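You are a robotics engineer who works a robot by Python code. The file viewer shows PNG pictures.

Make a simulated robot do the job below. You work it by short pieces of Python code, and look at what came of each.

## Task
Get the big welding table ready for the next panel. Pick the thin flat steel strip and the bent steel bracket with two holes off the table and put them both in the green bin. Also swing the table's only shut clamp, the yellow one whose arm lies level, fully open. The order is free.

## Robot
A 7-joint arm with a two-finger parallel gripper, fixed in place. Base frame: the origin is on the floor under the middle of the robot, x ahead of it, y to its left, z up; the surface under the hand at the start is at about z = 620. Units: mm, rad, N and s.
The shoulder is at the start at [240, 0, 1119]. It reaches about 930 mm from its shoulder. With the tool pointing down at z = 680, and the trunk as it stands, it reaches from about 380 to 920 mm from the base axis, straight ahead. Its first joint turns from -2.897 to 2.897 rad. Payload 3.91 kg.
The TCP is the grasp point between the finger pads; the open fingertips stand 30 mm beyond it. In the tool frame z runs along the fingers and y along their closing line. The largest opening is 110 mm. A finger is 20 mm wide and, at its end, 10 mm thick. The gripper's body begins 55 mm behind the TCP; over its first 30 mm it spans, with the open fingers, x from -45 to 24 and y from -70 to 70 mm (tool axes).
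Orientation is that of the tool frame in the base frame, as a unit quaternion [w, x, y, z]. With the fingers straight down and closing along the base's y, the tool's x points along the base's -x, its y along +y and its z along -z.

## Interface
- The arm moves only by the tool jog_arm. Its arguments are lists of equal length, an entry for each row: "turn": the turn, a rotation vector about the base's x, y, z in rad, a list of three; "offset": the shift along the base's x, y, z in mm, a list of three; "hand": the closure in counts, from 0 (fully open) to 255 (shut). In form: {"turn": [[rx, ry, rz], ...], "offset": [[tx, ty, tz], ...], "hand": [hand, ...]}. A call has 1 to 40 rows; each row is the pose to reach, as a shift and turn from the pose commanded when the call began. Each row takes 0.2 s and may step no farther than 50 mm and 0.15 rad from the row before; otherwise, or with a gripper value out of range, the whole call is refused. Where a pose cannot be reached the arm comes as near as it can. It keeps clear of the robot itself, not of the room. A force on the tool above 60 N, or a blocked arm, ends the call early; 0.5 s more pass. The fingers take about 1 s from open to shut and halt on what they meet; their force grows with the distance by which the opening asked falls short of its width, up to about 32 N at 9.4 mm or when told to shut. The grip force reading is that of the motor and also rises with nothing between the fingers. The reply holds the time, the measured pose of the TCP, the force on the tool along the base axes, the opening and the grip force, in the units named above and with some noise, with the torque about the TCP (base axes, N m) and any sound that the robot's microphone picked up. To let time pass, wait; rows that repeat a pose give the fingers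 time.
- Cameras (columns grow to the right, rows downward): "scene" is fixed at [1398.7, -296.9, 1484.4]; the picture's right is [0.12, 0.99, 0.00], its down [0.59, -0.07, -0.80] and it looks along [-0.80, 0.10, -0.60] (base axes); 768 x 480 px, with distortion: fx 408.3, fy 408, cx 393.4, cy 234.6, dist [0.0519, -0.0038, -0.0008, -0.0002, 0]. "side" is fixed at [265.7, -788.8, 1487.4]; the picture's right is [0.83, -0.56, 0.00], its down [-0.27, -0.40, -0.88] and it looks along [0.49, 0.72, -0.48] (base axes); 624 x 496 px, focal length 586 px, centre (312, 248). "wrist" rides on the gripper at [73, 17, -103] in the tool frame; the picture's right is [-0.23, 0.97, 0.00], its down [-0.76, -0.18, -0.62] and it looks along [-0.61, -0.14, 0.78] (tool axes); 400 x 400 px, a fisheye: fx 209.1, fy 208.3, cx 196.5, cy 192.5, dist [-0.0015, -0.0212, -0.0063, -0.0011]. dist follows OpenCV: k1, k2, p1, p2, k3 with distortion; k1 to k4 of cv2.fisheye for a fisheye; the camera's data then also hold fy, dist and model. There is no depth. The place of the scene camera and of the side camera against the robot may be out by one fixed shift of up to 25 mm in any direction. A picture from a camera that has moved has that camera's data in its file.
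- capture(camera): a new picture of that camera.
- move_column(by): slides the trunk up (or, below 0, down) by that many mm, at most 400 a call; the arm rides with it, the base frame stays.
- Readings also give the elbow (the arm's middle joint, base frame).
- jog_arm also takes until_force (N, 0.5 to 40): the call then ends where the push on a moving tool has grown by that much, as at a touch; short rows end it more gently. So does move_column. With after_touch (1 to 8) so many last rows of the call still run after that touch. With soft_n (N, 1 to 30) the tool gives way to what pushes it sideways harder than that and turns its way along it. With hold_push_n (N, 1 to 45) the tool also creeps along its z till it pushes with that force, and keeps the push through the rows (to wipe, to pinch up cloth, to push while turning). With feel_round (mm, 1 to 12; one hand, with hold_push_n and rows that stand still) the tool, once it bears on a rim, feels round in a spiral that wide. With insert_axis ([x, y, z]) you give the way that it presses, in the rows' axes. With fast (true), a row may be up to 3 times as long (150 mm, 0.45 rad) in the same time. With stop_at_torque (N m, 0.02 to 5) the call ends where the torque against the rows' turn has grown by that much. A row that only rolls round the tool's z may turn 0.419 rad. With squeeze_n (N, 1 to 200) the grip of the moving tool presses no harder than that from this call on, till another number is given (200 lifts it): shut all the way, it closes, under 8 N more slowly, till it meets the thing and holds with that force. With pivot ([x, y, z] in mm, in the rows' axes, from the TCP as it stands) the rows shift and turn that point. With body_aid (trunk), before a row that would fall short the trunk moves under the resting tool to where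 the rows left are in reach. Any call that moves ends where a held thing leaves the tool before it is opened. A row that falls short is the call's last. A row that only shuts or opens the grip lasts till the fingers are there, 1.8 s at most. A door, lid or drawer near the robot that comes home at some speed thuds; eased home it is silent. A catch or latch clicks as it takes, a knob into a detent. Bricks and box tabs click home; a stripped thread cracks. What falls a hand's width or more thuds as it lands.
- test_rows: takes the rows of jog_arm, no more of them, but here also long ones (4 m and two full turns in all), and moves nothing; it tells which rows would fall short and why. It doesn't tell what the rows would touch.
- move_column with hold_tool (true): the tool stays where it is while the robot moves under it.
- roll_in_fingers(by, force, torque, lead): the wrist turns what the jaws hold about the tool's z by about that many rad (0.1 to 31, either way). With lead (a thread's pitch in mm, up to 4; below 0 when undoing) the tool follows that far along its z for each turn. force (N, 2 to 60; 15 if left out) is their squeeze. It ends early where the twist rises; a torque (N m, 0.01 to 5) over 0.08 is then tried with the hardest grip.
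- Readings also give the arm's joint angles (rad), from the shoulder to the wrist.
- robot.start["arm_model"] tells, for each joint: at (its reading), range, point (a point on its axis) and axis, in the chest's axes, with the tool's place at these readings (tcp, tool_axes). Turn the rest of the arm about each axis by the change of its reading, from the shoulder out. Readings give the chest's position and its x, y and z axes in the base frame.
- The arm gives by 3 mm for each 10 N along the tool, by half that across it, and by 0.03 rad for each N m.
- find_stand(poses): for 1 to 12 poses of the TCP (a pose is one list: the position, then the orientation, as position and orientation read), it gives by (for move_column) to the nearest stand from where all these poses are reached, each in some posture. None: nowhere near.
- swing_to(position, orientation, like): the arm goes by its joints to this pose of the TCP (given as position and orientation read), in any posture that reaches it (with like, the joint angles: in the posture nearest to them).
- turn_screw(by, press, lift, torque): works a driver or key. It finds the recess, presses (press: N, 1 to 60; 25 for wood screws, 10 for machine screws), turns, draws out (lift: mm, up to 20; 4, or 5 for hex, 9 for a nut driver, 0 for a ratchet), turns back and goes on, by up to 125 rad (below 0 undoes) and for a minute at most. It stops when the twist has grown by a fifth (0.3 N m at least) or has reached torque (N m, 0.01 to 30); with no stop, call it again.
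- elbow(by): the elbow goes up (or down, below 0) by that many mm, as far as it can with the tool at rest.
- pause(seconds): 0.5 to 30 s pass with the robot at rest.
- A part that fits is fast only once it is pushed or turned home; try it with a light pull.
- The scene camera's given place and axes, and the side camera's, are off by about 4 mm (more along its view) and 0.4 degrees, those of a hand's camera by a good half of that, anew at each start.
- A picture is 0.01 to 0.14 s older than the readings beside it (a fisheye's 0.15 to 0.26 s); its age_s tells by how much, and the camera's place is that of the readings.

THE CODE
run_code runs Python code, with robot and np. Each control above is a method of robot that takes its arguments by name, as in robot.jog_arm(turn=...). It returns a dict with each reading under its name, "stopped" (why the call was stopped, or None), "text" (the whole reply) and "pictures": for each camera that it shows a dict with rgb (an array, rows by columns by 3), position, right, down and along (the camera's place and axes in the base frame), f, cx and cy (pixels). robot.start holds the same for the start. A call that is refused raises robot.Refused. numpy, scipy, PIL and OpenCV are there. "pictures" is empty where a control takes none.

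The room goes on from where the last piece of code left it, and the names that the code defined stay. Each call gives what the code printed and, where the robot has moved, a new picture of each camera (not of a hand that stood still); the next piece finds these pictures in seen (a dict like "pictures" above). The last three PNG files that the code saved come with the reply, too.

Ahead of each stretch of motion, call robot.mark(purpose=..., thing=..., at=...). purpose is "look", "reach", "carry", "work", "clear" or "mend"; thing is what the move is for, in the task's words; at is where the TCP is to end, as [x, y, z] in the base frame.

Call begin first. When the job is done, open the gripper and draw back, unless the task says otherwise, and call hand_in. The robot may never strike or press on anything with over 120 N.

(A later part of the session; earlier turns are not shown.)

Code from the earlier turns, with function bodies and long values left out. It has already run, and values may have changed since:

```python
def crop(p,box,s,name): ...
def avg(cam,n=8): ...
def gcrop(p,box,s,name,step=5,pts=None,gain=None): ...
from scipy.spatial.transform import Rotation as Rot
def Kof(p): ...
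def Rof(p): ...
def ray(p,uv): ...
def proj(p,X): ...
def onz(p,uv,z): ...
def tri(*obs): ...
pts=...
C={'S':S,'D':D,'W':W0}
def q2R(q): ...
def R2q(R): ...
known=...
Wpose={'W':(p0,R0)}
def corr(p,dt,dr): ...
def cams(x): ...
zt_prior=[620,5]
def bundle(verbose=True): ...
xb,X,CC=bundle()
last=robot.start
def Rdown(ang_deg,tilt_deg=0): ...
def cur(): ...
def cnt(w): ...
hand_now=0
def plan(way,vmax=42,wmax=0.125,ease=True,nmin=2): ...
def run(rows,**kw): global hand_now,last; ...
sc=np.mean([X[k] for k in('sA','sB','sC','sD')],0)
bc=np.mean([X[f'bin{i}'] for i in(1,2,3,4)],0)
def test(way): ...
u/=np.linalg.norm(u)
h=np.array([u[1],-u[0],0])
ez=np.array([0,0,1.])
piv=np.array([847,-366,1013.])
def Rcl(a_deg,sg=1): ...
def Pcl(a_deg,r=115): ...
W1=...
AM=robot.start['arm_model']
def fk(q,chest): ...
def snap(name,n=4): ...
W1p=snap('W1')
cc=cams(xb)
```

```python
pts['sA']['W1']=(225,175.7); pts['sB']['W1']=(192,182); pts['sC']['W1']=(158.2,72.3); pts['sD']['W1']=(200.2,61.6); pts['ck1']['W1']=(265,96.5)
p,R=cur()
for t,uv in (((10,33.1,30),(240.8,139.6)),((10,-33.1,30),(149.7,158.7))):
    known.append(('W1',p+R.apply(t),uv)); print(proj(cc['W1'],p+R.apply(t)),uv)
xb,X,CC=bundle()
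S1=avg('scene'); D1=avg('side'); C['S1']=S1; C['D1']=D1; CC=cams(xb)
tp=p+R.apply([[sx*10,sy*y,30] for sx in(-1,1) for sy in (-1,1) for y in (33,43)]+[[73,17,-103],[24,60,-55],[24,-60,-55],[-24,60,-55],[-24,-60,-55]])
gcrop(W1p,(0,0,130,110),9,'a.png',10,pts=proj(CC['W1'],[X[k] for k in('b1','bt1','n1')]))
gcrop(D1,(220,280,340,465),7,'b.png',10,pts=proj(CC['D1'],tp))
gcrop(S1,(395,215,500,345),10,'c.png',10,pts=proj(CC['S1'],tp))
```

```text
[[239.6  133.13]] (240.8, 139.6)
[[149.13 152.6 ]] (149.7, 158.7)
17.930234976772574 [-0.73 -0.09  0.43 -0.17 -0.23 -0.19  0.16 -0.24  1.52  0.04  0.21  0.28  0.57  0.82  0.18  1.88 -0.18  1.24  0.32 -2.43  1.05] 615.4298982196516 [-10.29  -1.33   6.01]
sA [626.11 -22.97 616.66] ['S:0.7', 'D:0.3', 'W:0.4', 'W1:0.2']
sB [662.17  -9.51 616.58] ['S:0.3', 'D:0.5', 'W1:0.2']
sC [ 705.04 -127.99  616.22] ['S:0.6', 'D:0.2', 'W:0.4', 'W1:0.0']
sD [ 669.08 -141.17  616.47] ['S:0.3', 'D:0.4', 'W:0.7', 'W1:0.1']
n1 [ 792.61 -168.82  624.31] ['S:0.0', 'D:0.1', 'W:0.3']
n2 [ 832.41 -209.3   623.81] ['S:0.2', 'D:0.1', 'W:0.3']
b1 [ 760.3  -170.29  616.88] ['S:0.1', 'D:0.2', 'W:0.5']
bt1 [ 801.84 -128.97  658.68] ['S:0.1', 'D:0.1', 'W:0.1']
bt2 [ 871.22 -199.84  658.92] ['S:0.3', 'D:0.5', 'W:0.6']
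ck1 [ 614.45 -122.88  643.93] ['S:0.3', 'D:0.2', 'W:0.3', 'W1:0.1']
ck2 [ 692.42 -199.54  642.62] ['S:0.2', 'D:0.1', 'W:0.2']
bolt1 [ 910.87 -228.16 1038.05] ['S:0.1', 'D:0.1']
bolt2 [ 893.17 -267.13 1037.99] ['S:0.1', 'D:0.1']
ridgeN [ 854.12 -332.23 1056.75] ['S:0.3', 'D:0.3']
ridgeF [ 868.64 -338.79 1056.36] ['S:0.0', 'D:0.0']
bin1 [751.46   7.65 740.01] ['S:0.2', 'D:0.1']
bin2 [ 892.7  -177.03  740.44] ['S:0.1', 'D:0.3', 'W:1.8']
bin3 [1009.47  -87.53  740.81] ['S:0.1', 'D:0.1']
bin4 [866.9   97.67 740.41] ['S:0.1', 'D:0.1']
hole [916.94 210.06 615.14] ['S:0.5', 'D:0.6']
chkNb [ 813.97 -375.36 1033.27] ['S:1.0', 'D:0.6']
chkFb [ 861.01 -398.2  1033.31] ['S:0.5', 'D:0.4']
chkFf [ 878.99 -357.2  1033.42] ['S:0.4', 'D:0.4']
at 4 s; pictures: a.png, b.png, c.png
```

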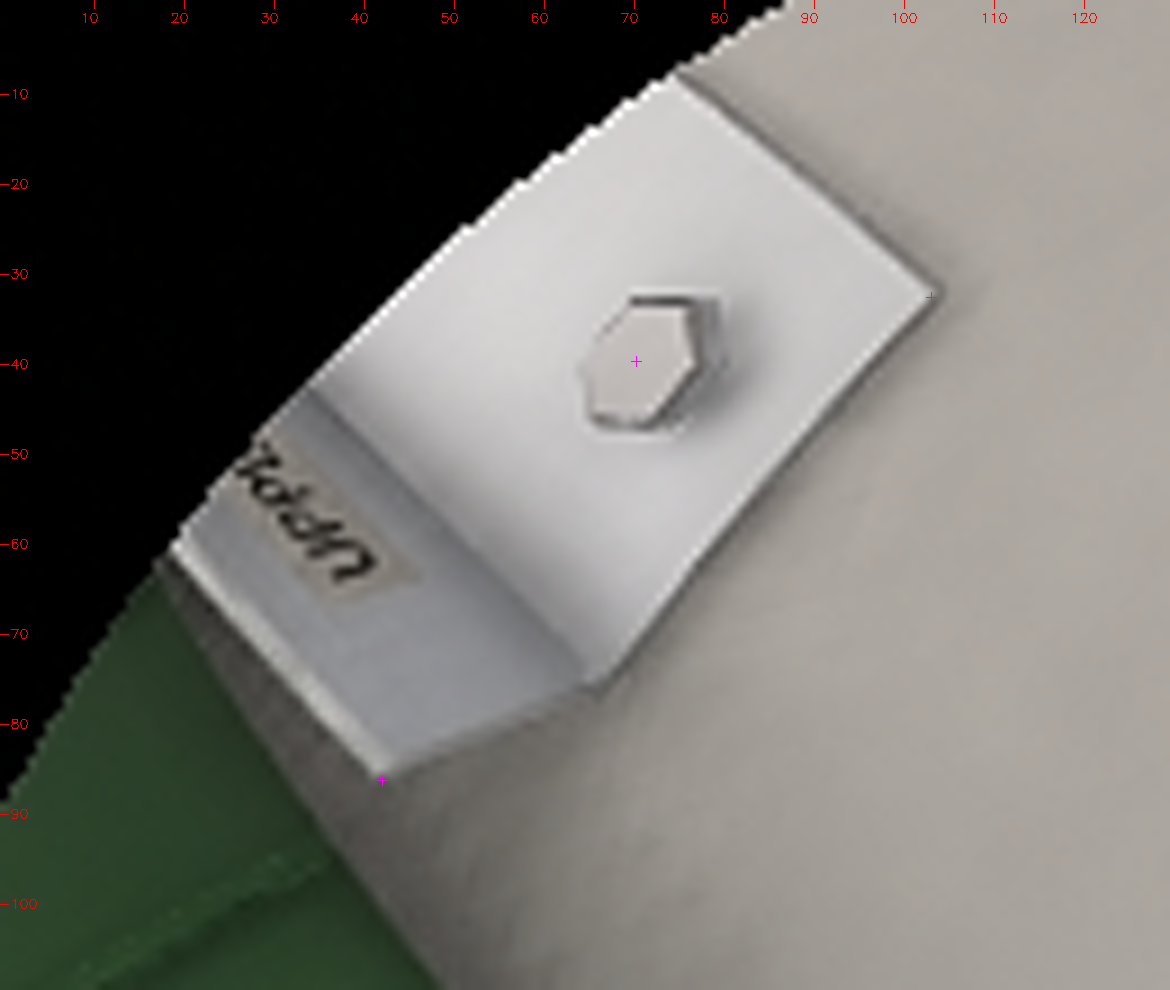

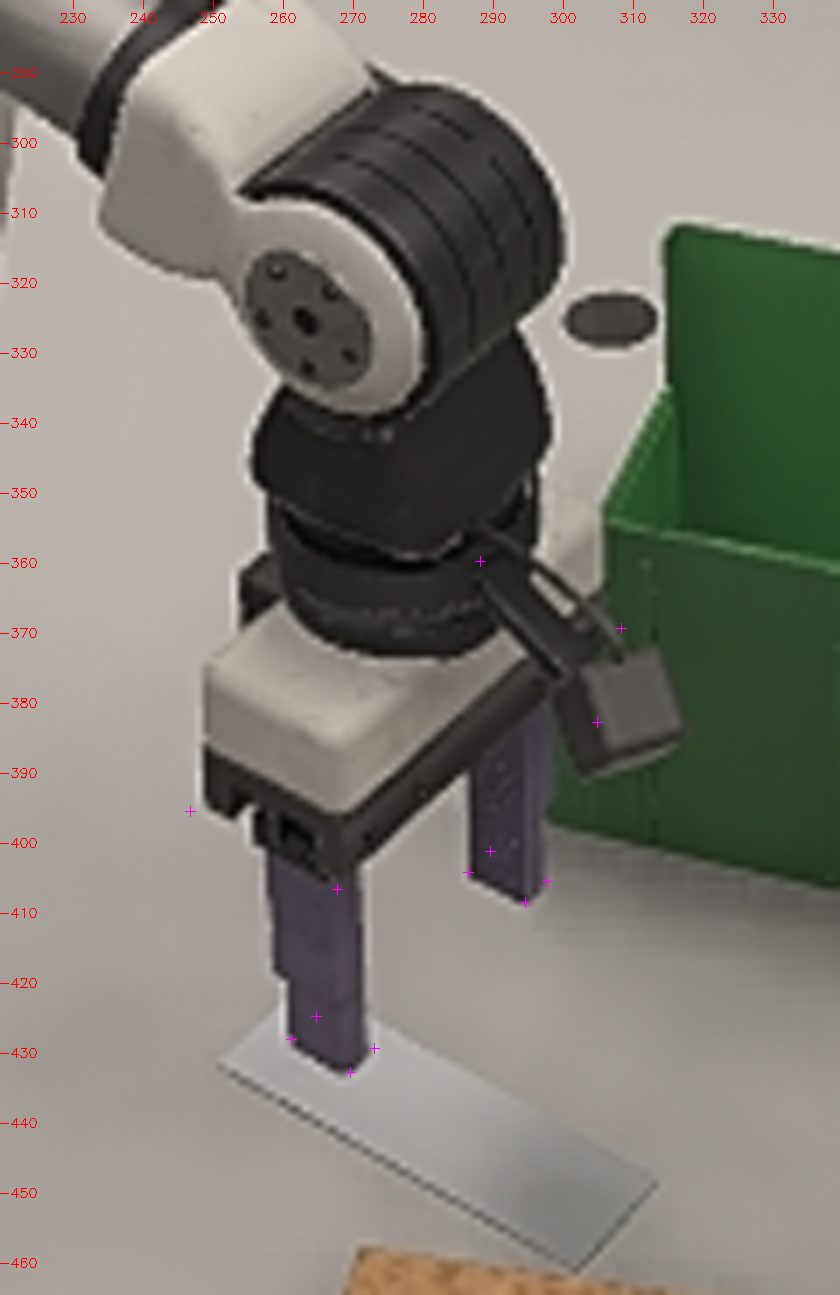

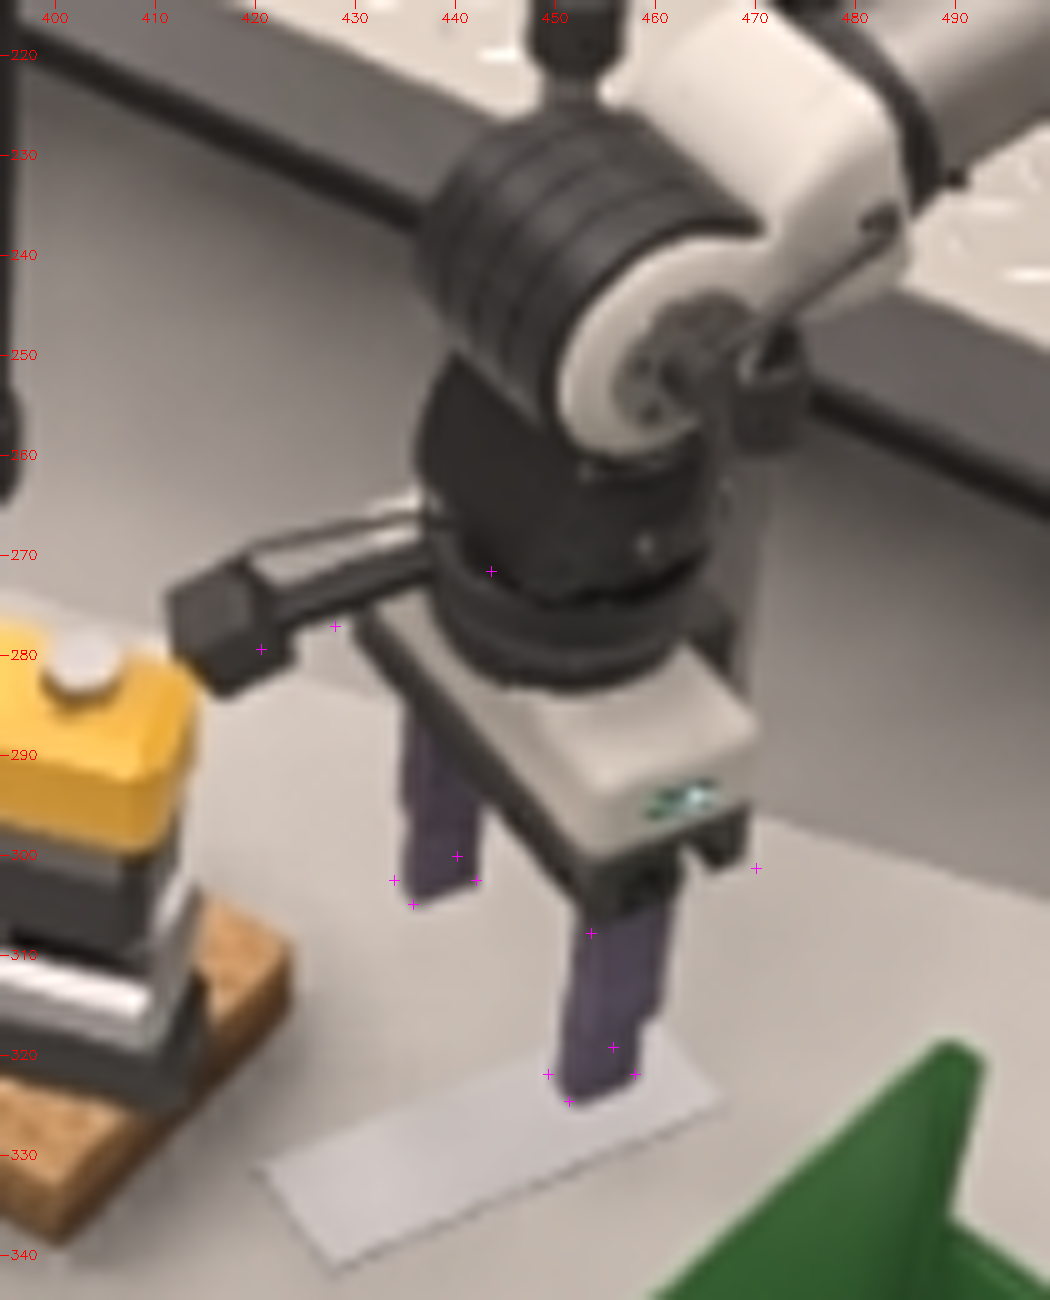

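```python
pts['b1']['W1']=(103.5,32); pts['n1']['W1']=(70.4,39.8); pts['bt1']['W1']=(42.2,85.6)
for c,t,uv in(('D1',(10,43,30),(269.6,433.2)),('D1',(-10,43,30),(261,428.2)),('D1',(10,-33,30),(294.8,408.8)),('D1',(-10,-33,30),(286.5,404.5)),('S1',(10,33,30),(435.8,305.4)),('S1',(-10,33,30),(442.5,303)),('S1',(10,-43,30),(451.8,325.2)),('S1',(-10,-43,30),(458.5,322.5))):
    known.append((c,p+R.apply(t),uv))
xb,X,CC=bundle(False)
sc=np.mean([X[k] for k in('sA','sB','sC','sD')],0); print(sc,xb[21])
run(plan([([sc[0],sc[1],656],Rdown(290),cnt(54))],vmax=25))
p,R=cur()
n=14; d=np.array([sc[0],sc[1],0])-[p[0],p[1],0]; rv=(Rdown(290)*R.inv()).as_rotvec()
rows=dict(turn=[(rv*min(1,(i+1)/3)).tolist() for i in range(n)],offset=[(d*min(1,(i+1)/3)+[0,0,-1.25*(i+1)]).tolist() for i in range(n)],hand=[cnt(54)]*n)
run(rows,until_force=3)
```

```text
[665.57 -75.78 617.68] 616.638575063803
t: 5.9
position: [665.9, -76.1, 655.5]
orientation: [0.001, 0.819, -0.573, -0.001]
wrist_force: [0.0, -0.7, 1.0]
torque: [-0.02, -0.04, -0.02]
gripper_width: 54.7
grip_force: 0.1
joint angles: [-0.775, 1.276, 2.028, 1.794, 1.983, 1.218, 0.061]
elbow: [505.7, 213.7, 998.0]
joints allow a turn about the tool's z of: [2.967, -3.665]
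trunk travel left (down, up): [-634.0, 48.0]
chest position: [140.4, -0.6, 1117.2]
chest axes: [[1.0, 0.0, -0.0001], [0.0, 1.0, 0.0], [0.0001, 0.0, 1.0]]
t: 7.8
position: [666.3, -76.1, 649.3]
orientation: [-0.002, 0.818, -0.575, 0.001]
wrist_force: [0.3, 0.6, 1.0]
torque: [0.04, -0.01, -0.02]
gripper_width: 54.7
grip_force: 0.1
joint angles: [-0.777, 1.271, 2.037, 1.789, 1.998, 1.206, 0.058]
elbow: [504.3, 211.6, 995.1]
joints allow a turn about the tool's z of: [2.967, -3.665]
trunk travel left (down, up): [-633.0, 49.0]
chest position: [140.3, -0.6, 1117.2]
chest axes: [[1.0, 0.0, 0.0], [0.0, 1.0, 0.0], [0.0, 0.0, 1.0]]
stopped in row 7: the force on the tool changed by as much as was asked; the commanded pose now lies on the row's line, as far along as the tool got
at 8 s; pictures: scene, wrist, side
```

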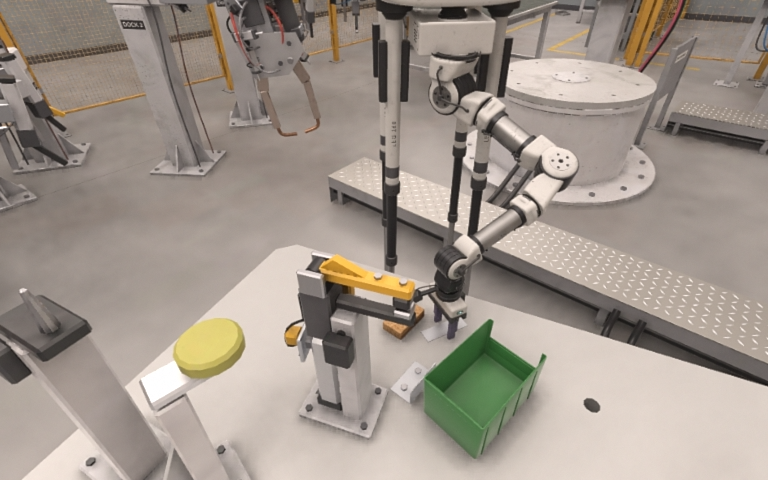

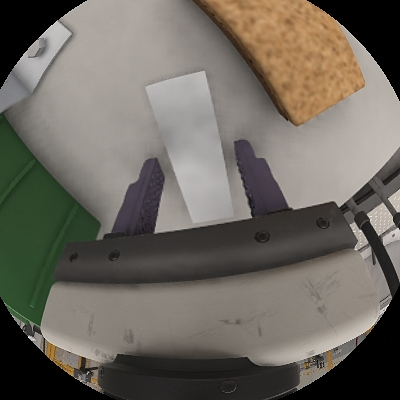

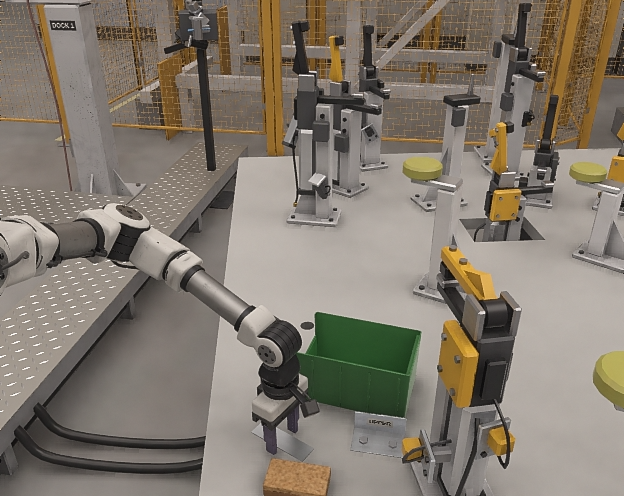

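```python
W2p=snap('W2')
n=5
rows=dict(turn=[[0,0,0]]*n,offset=[[0,0,-0.9]]*n,hand=[cnt(54)]+[255]*(n-1))
run(rows,squeeze_n=11)
W3p=snap('W3')
gcrop(W3p,(110,50,310,250),6,'a.png',10)
```

```text
t: 10.3
position: [666.3, -76.1, 650.2]
orientation: [-0.001, 0.819, -0.574, 0.0]
wrist_force: [-0.3, -0.2, -0.3]
mean force: [-0.02, 0.24, 0.27]
torque: [-0.02, 0.0, -0.02]
gripper_width: 37.7
grip_force: 8.7
joint angles: [-0.775, 1.271, 2.037, 1.787, 1.995, 1.208, 0.059]
elbow: [505.9, 215.6, 999.1]
joints allow a turn about the tool's z of: [2.967, -3.665]
trunk travel left (down, up): [-633.0, 49.0]
chest position: [140.3, -0.6, 1117.2]
chest axes: [[1.0, 0.0, 0.0], [0.0, 1.0, 0.0], [0.0, 0.0, 1.0]]
at 10 s; pictures: scene, wrist, side, a.png
```

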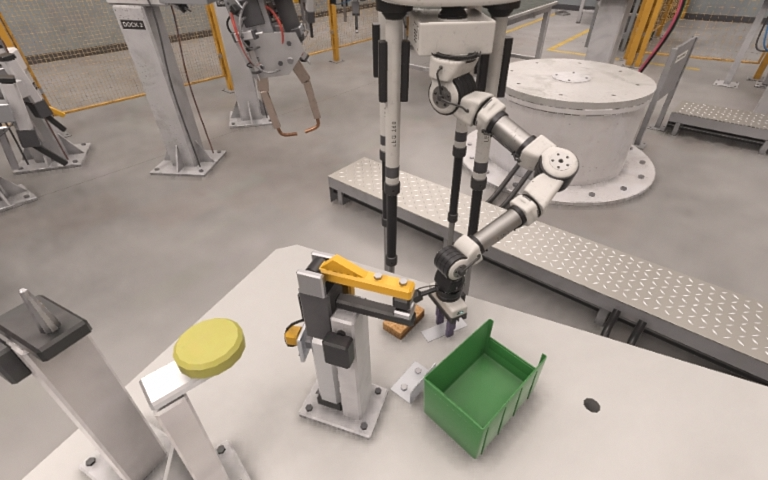

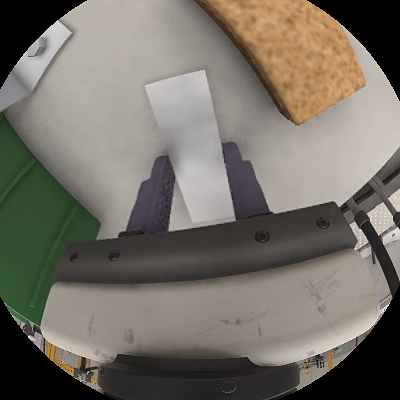

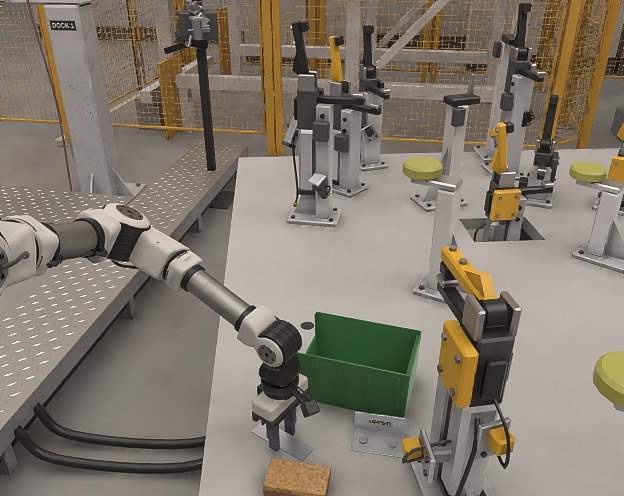

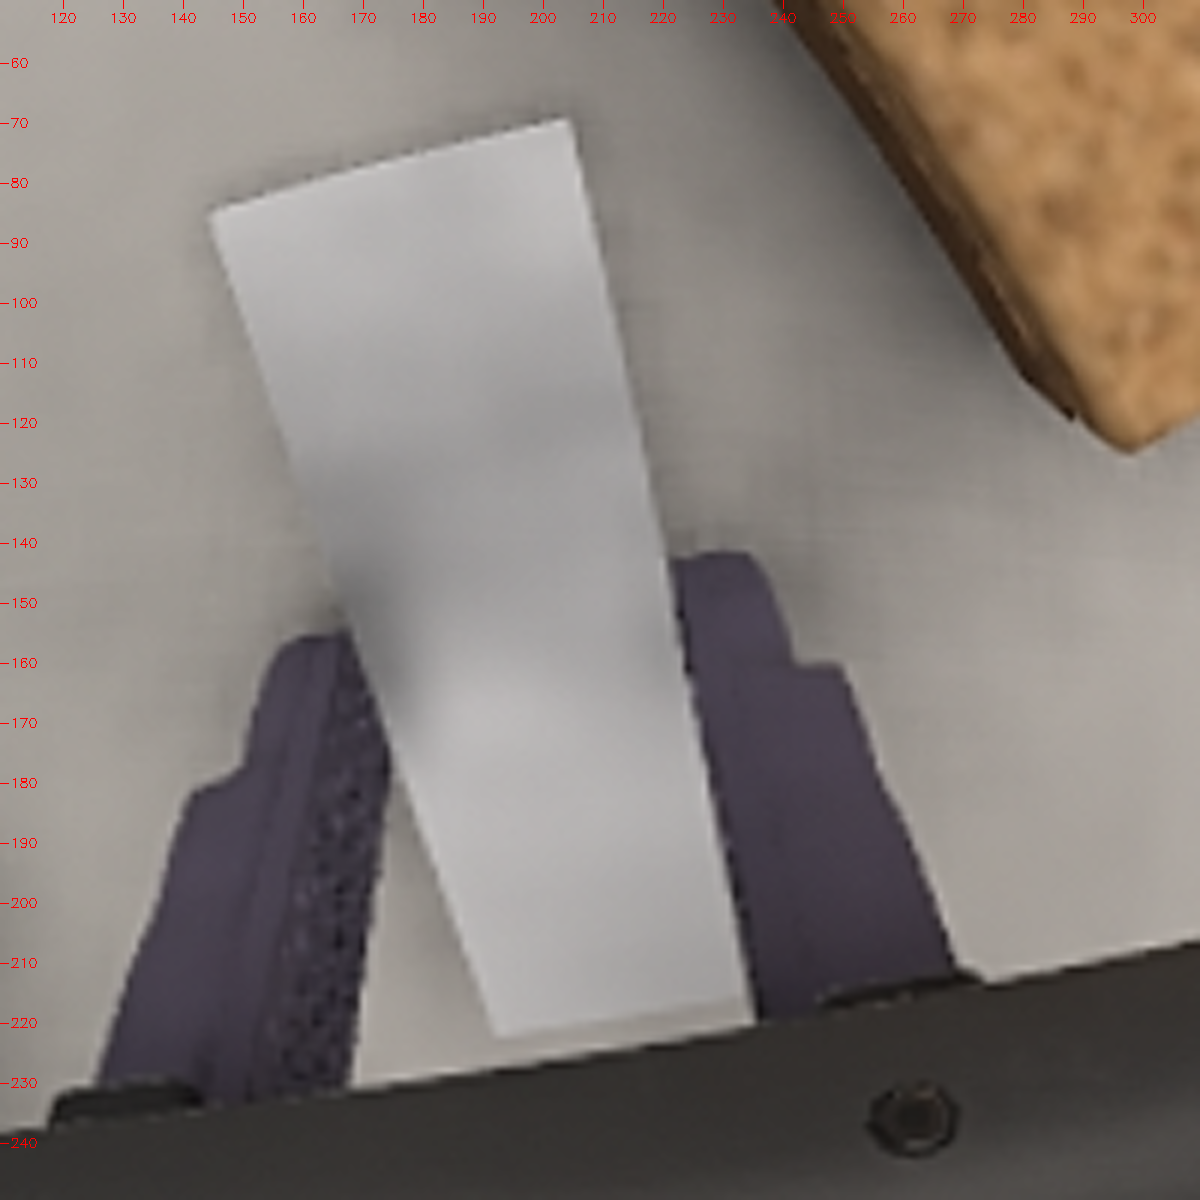

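```python
zt_prior[:]=[619.3,0.7]
pts['sB']['W3']=(192.7,222.8); pts['sC']['W3']=(144.3,85); pts['sD']['W3']=(204.3,69.2); pts['ck1']['W3']=(298,125.3)
xb,X,CC=bundle()
bc=np.mean([X[f'bin{i}'] for i in(1,2,3,4)],0); print(bc)
robot.mark(purpose='carry',thing='thin flat steel strip',at=[float(bc[0]),float(bc[1]),656.])
p,R=cur()
zs=[2,6,13,22,31,36]
run(dict(turn=[[0,0,0]]*len(zs),offset=[[0,0,z] for z in zs],hand=[255]*len(zs)))
W4p=snap('W4')
gcrop(W4p,(110,50,310,250),6,'a.png',10)
gcrop(avg('side'),(230,380,340,480),9,'b.png',10)
```

```text
22.40739002942872 [-0.8  -0.03  0.35 -0.41 -0.32 -0.25  0.09 -0.05  1.65  0.25  0.31  0.33  0.65  0.62  0.02  2.18  0.12  0.54  0.85 -2.68  0.89] 618.465132149583 [-11.25  -0.39   4.85]
sA [626.22 -24.4  619.56] ['S:0.6', 'D:0.4', 'W:0.3', 'W1:0.3']
sB [662.36 -10.9  619.55] ['S:0.2', 'D:0.4', 'W1:0.3', 'W3:0.3']
sC [ 705.24 -128.65  619.18] ['S:0.5', 'D:0.6', 'W:0.6', 'W1:0.6', 'W3:0.5']
sD [ 669.49 -141.78  619.3 ] ['S:0.3', 'D:0.1', 'W:0.9', 'W1:0.6', 'W3:0.4']
n1 [ 792.07 -169.02  626.11] ['S:0.2', 'D:0.3', 'W:0.2', 'W1:0.1']
n2 [ 831.85 -209.71  625.99] ['S:0.2', 'D:0.1', 'W:0.3']
b1 [ 759.49 -171.03  618.98] ['S:0.2', 'D:0.1', 'W:0.5', 'W1:0.2']
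bt1 [ 801.13 -129.85  660.52] ['S:0.1', 'D:0.3', 'W:0.1', 'W1:0.1']
bt2 [ 870.59 -200.24  660.97] ['S:0.3', 'D:0.5', 'W:0.6']
ck1 [ 614.52 -123.6   645.73] ['S:0.3', 'D:0.3', 'W:0.3', 'W1:0.2', 'W3:0.2']
ck2 [ 692.18 -199.98  644.68] ['S:0.2', 'D:0.1', 'W:0.2']
bolt1 [ 910.37 -228.2  1038.68] ['S:0.1', 'D:0.1']
bolt2 [ 892.68 -267.05 1038.58] ['S:0.1', 'D:0.1']
ridgeN [ 853.67 -331.98 1057.21] ['S:0.3', 'D:0.3']
ridgeF [ 868.19 -338.52 1056.82] ['S:0.0', 'D:0.0']
bin1 [751.17   6.57 741.88] ['S:0.1', 'D:0.1']
bin2 [ 892.07 -177.45  742.22] ['S:0.1', 'D:0.3', 'W:1.8']
bin3 [1008.53  -88.3   742.78] ['S:0.1', 'D:0.1']
bin4 [866.33  96.18 742.45] ['S:0.1', 'D:0.1']
hole [916.21 207.77 618.16] ['S:0.5', 'D:0.6']
chkNb [ 813.53 -375.04 1033.75] ['S:1.0', 'D:0.6']
chkFb [ 860.52 -397.82 1033.79] ['S:0.5', 'D:0.4']
chkFf [ 878.49 -356.9  1033.94] ['S:0.5', 'D:0.4']
[879.52 -40.75 742.33]
t: 11.9
position: [666.9, -77.5, 686.8]
orientation: [-0.002, 0.819, -0.574, 0.001]
wrist_force: [-0.3, -0.4, -0.5]
torque: [0.0, -0.03, -0.01]
gripper_width: 37.7
grip_force: 8.9
joint angles: [-0.789, 1.325, 1.993, 1.855, 1.948, 1.251, 0.04]
elbow: [505.8, 223.0, 1018.1]
joints allow a turn about the tool's z of: [2.967, -3.665]
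trunk travel left (down, up): [-633.0, 49.0]
chest position: [140.3, -0.6, 1117.2]
chest axes: [[1.0, 0.0, 0.0], [0.0, 1.0, 0.0], [0.0, 0.0, 1.0]]
at 12 s; pictures: scene, wrist, side, a.png, b.png
```

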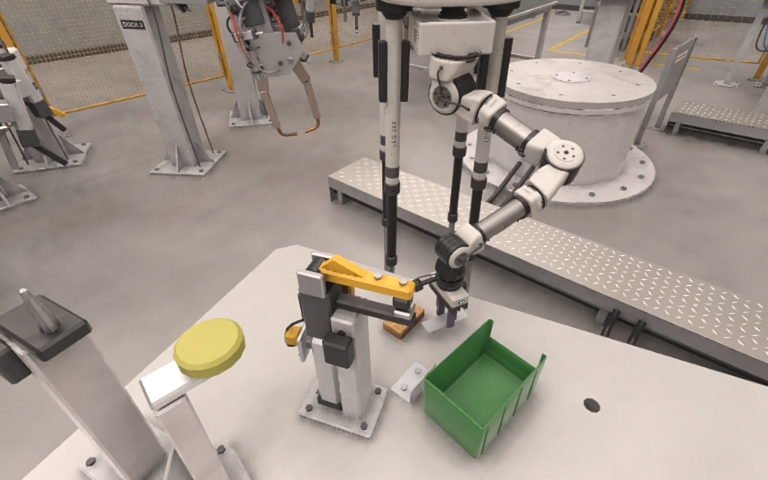

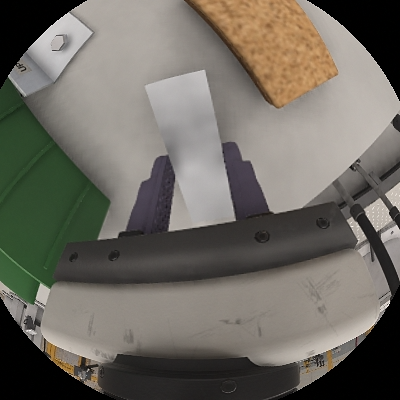

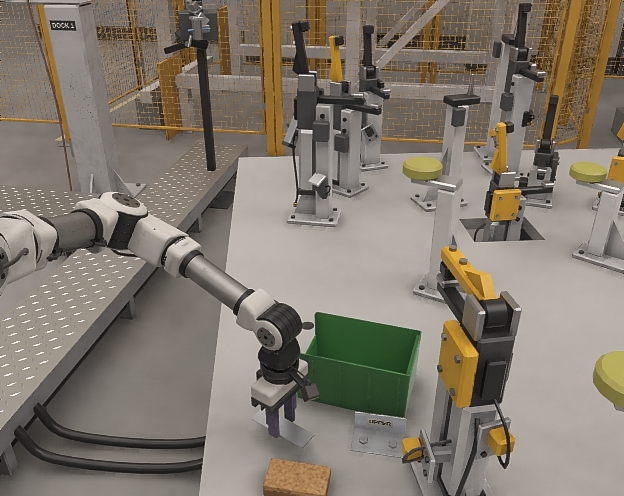

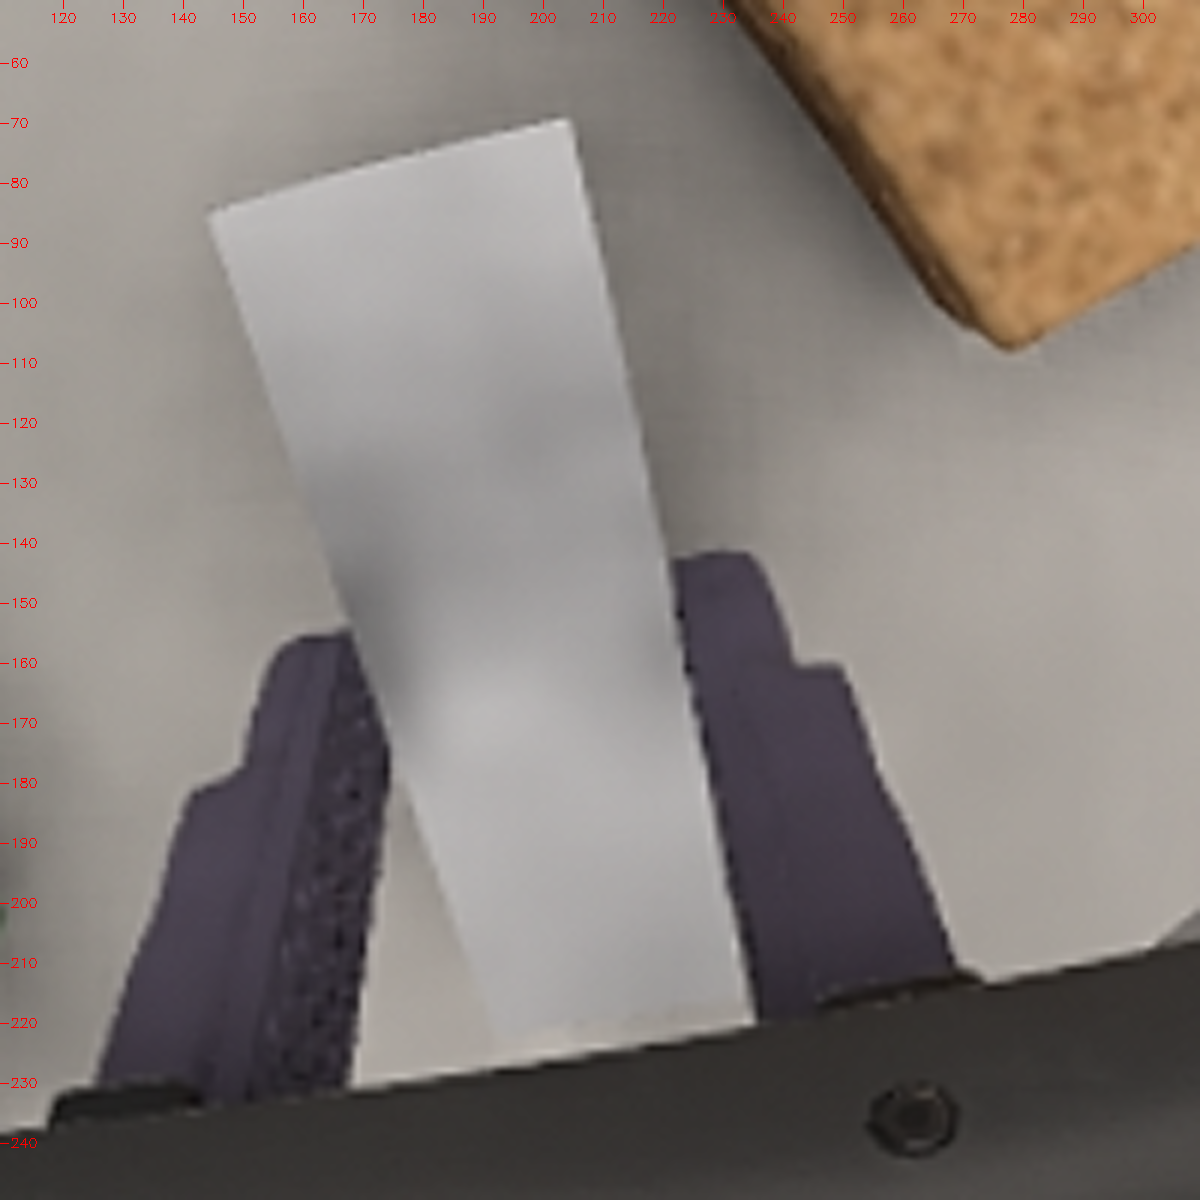

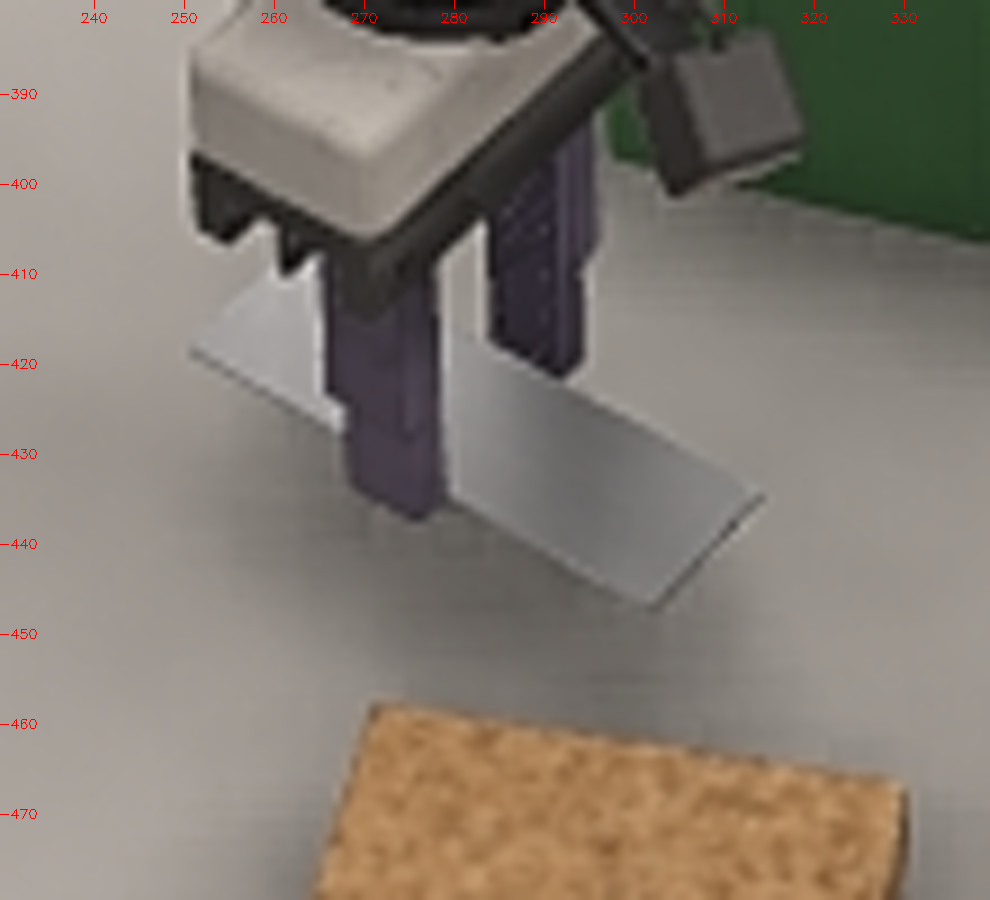

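```python
bl=(X['bin2']-X['bin1']+X['bin3']-X['bin4']); bl[2]=0; bl/=np.linalg.norm(bl); bs=np.array([-bl[1],bl[0],0]); bang=np.degrees(np.arctan2(bl[1],bl[0]))%360
print(bl,bs,bang)
t1=bc-22*bl
rows=plan([([680,-75,765],Rdown(293),255),([735,-62,806],Rdown(298),255),([820,-36,806],Rdown(305),255),([t1[0]-4,t1[1]-1,785],Rdown(bang),255),([t1[0],t1[1],725],Rdown(bang),255)],vmax=24)
print(len(rows['hand']),robot.test_rows(**rows)['text'])
run(rows)
W5p=snap('W5'); CC=cams(xb)
gcrop(W5p,(0,0,400,300),4,'a.png',20,pts=proj(CC['W5'],[X[k] for k in('bin1','bin2','bin3','bin4','bt1','bt2','b1','n1','n2')]))
gcrop(avg('scene'),(400,270,570,470),6,'b.png',10)
```

```text
[ 0.61 -0.79  0.  ] [0.79 0.61 0.  ] 307.5342295998937
17 every row is in reach
t: 15.8
position: [865.5, -21.5, 723.7]
orientation: [-0.001, 0.896, -0.444, 0.0]
wrist_force: [-0.4, 0.2, -0.6]
torque: [0.04, 0.0, -0.01]
gripper_width: 37.7
grip_force: 9.4
joint angles: [-0.52, 1.346, 1.77, 1.082, 1.684, 1.292, 0.321]
elbow: [560.9, 143.0, 1030.0]
joints allow a turn about the tool's z of: [2.618, -3.316]
trunk travel left (down, up): [-633.0, 49.0]
chest position: [140.3, -0.6, 1117.7]
chest axes: [[1.0, 0.0, 0.0], [0.0, 1.0, 0.0], [0.0, 0.0, 1.0]]
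at 16 s; pictures: scene, wrist, side, a.png, b.png
```

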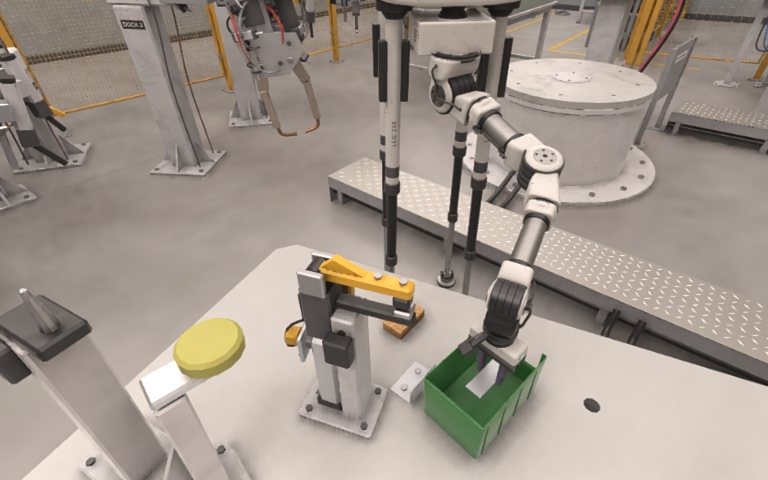

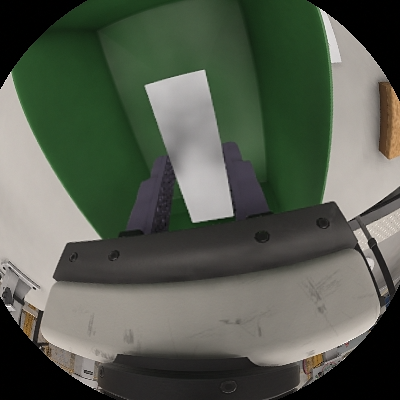

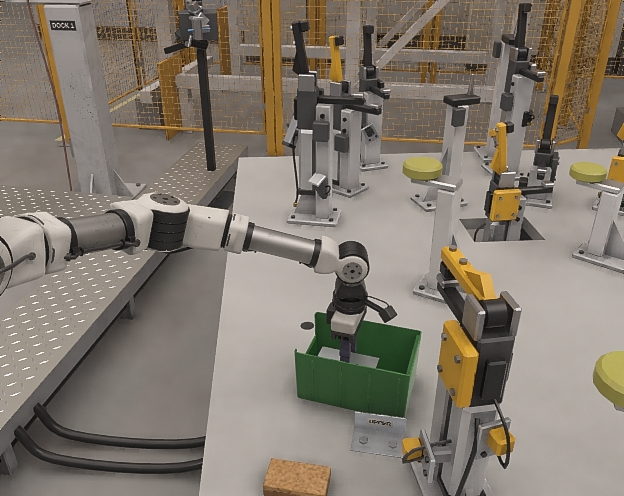

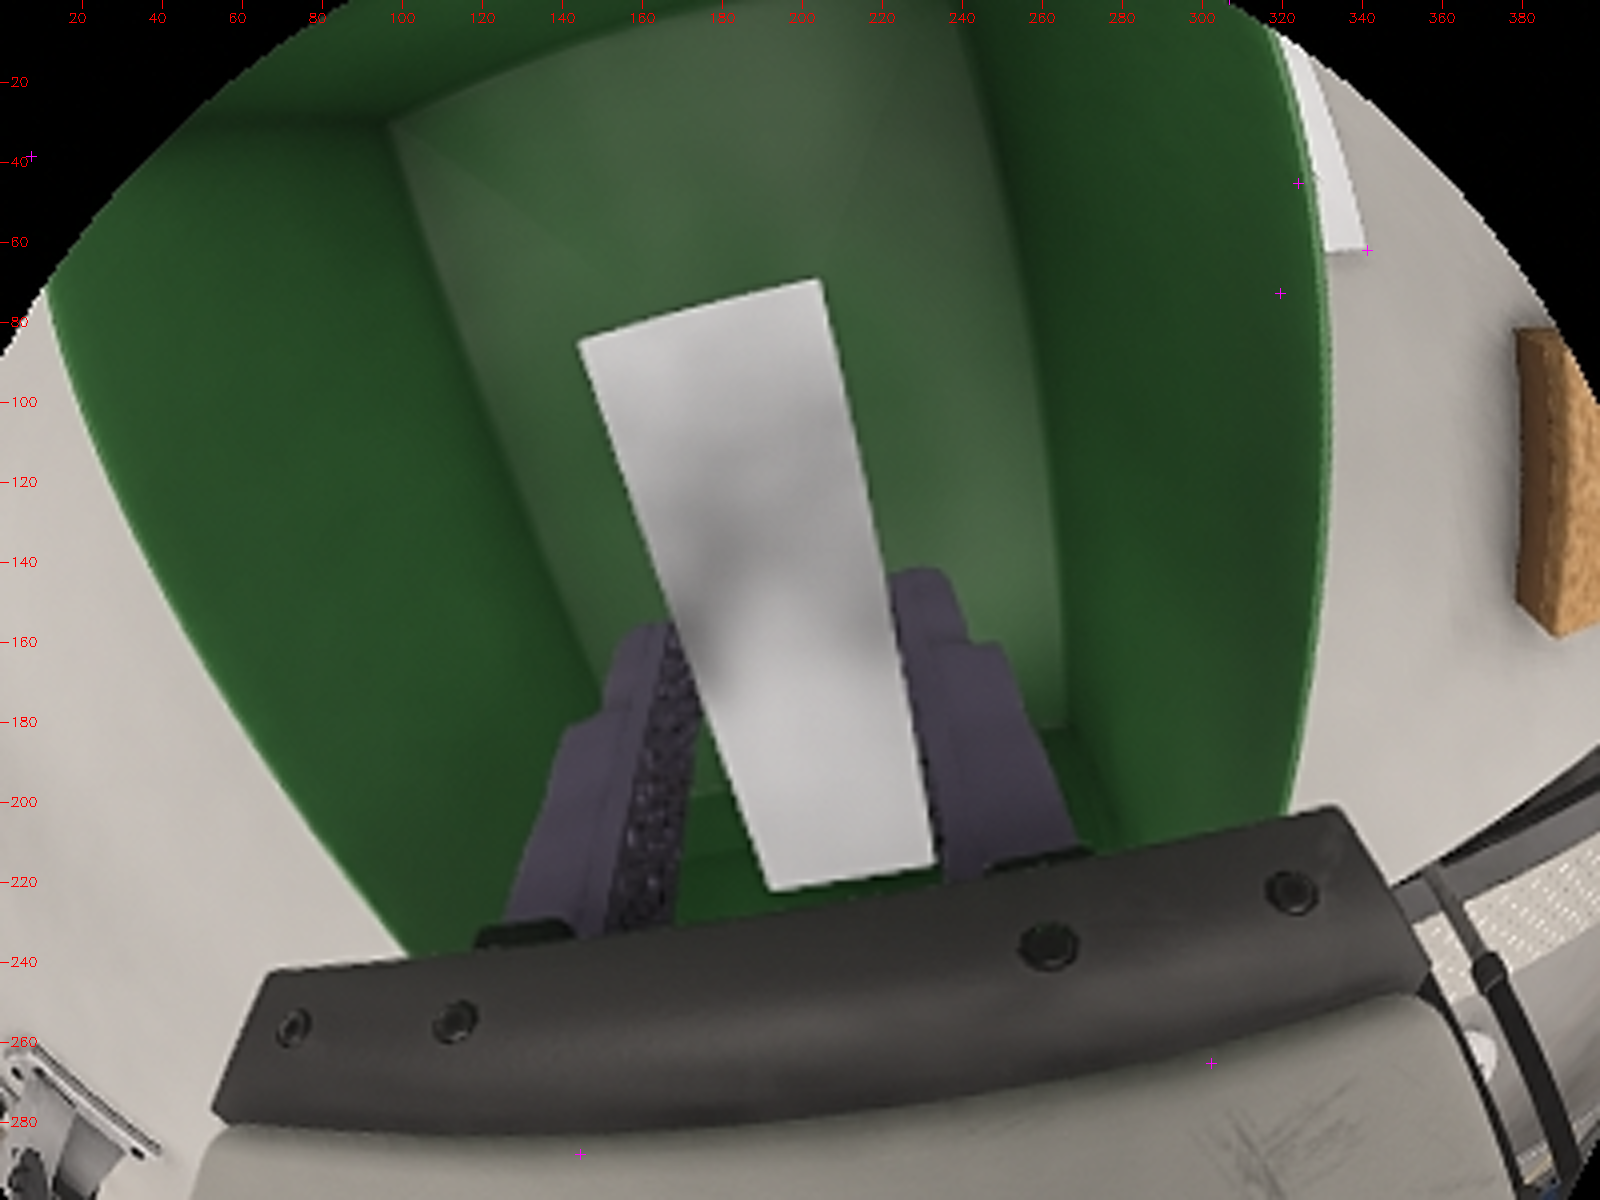

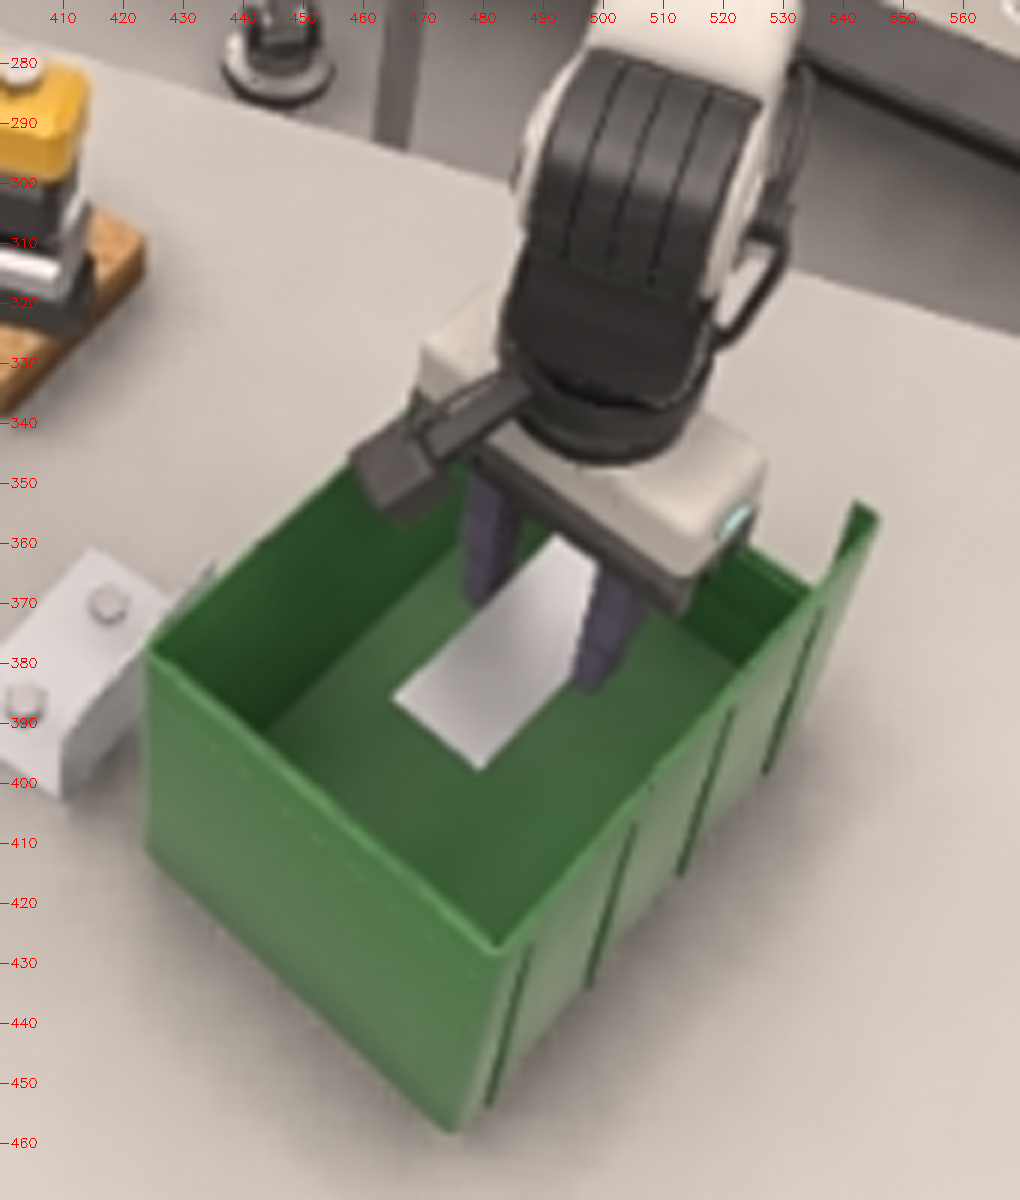

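```python
p,R=cur()
def binco(P_): d=np.array(P_)-bc; return np.array([d@bl,d@bs,P_[2]])
print('tcp',binco(p))
for uv in[(330,100),(327,150),(319,200),(21,100),(48,160),(100,236)]: print(uv,binco(onz(CC['W5'],uv,742.3)))
for z in(622,625):
  for uv in[(97,31),(266.5,181),(239,0),(149,168)]: print(uv,binco(onz(CC['W5'],uv,z)))
print(tri((CC['W5'],(266.5,181)),(CC['S'],(483.8,352.5))))
# rail ends in tool frame
for uv in[(66,242.5),(333,200.5)]:
    print(R.inv().apply(onz(CC['W5'],uv,p[2]+55)-p))
```

```text
tcp [-23.81   0.61 723.7 ]
(330, 100) [ 23.7  -72.63 742.3 ]
(327, 150) [ -2.71 -72.3  742.3 ]
(319, 200) [-36.8  -71.96 742.3 ]
(21, 100) [ 65.26  70.26 742.3 ]
(48, 160) [ 26.61  71.03 742.3 ]
(100, 236) [-36.41  70.95 742.3 ]
(97, 31) [107.11  66.74 622.  ]
(266.5, 181) [-110.98  -68.03  622.  ]
(239, 0) [ 98.66 -68.21 622.  ]
(149, 168) [-60.26  65.8  622.  ]
(97, 31) [106.28  65.49 625.  ]
(266.5, 181) [-108.59  -67.29  625.  ]
(239, 0) [ 97.95 -67.47 625.  ]
(149, 168) [-58.62  64.56 625.  ]
(array([753.91,   8.59, 616.64]), array([0.35, 0.35]))
[ 23.47 -52.86 -54.93]
[ 23.87  54.81 -55.12]
at 16 s; pictures: none, as the robot has not moved
```

```python
t1=bc-23*bl-0.7*bs
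r=run(plan([([t1[0],t1[1],656],Rdown(bang),255)],vmax=18))
if r['stopped'] is None and abs(r['wrist_force'][2])<8:
    robot.mark(purpose='clear',thing='thin flat steel strip',at=[float(t1[0]),float(t1[1]),800.])
    run(dict(turn=[[0,0,0]],offset=[[0,0,0]],hand=[cnt(58)]))
```

```text
t: 17.4
position: [866.2, -23.6, 656.8]
orientation: [0.0, 0.898, -0.441, 0.0]
wrist_force: [0.8, 0.1, -1.4]
torque: [-0.02, 0.01, 0.01]
gripper_width: 37.7
grip_force: 9.5
joint angles: [-0.447, 1.246, 1.798, 0.915, 1.705, 1.199, 0.38]
elbow: [560.4, 116.9, 996.5]
joints allow a turn about the tool's z of: [2.618, -3.316]
trunk travel left (down, up): [-633.0, 49.0]
chest position: [140.5, -0.6, 1117.7]
chest axes: [[1.0, 0.0, -0.0002], [0.0, 1.0, 0.0], [0.0002, 0.0, 1.0]]
t: 18.1
position: [866.2, -23.6, 656.9]
orientation: [0.0, 0.898, -0.441, 0.0]
wrist_force: [-0.3, -0.1, 0.2]
mean force: [0.01, 0.16, -0.09]
torque: [-0.01, -0.01, -0.01]
gripper_width: 57.5
grip_force: 0.0
joint angles: [-0.445, 1.246, 1.798, 0.915, 1.705, 1.199, 0.38]
elbow: [560.4, 116.9, 996.5]
joints allow a turn about the tool's z of: [2.618, -3.316]
trunk travel left (down, up): [-633.0, 49.0]
chest position: [140.3, -0.6, 1117.7]
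chest axes: [[1.0, 0.0, 0.0], [0.0, 1.0, 0.0], [0.0, 0.0, 1.0]]
at 18 s; pictures: scene, wrist, side
```

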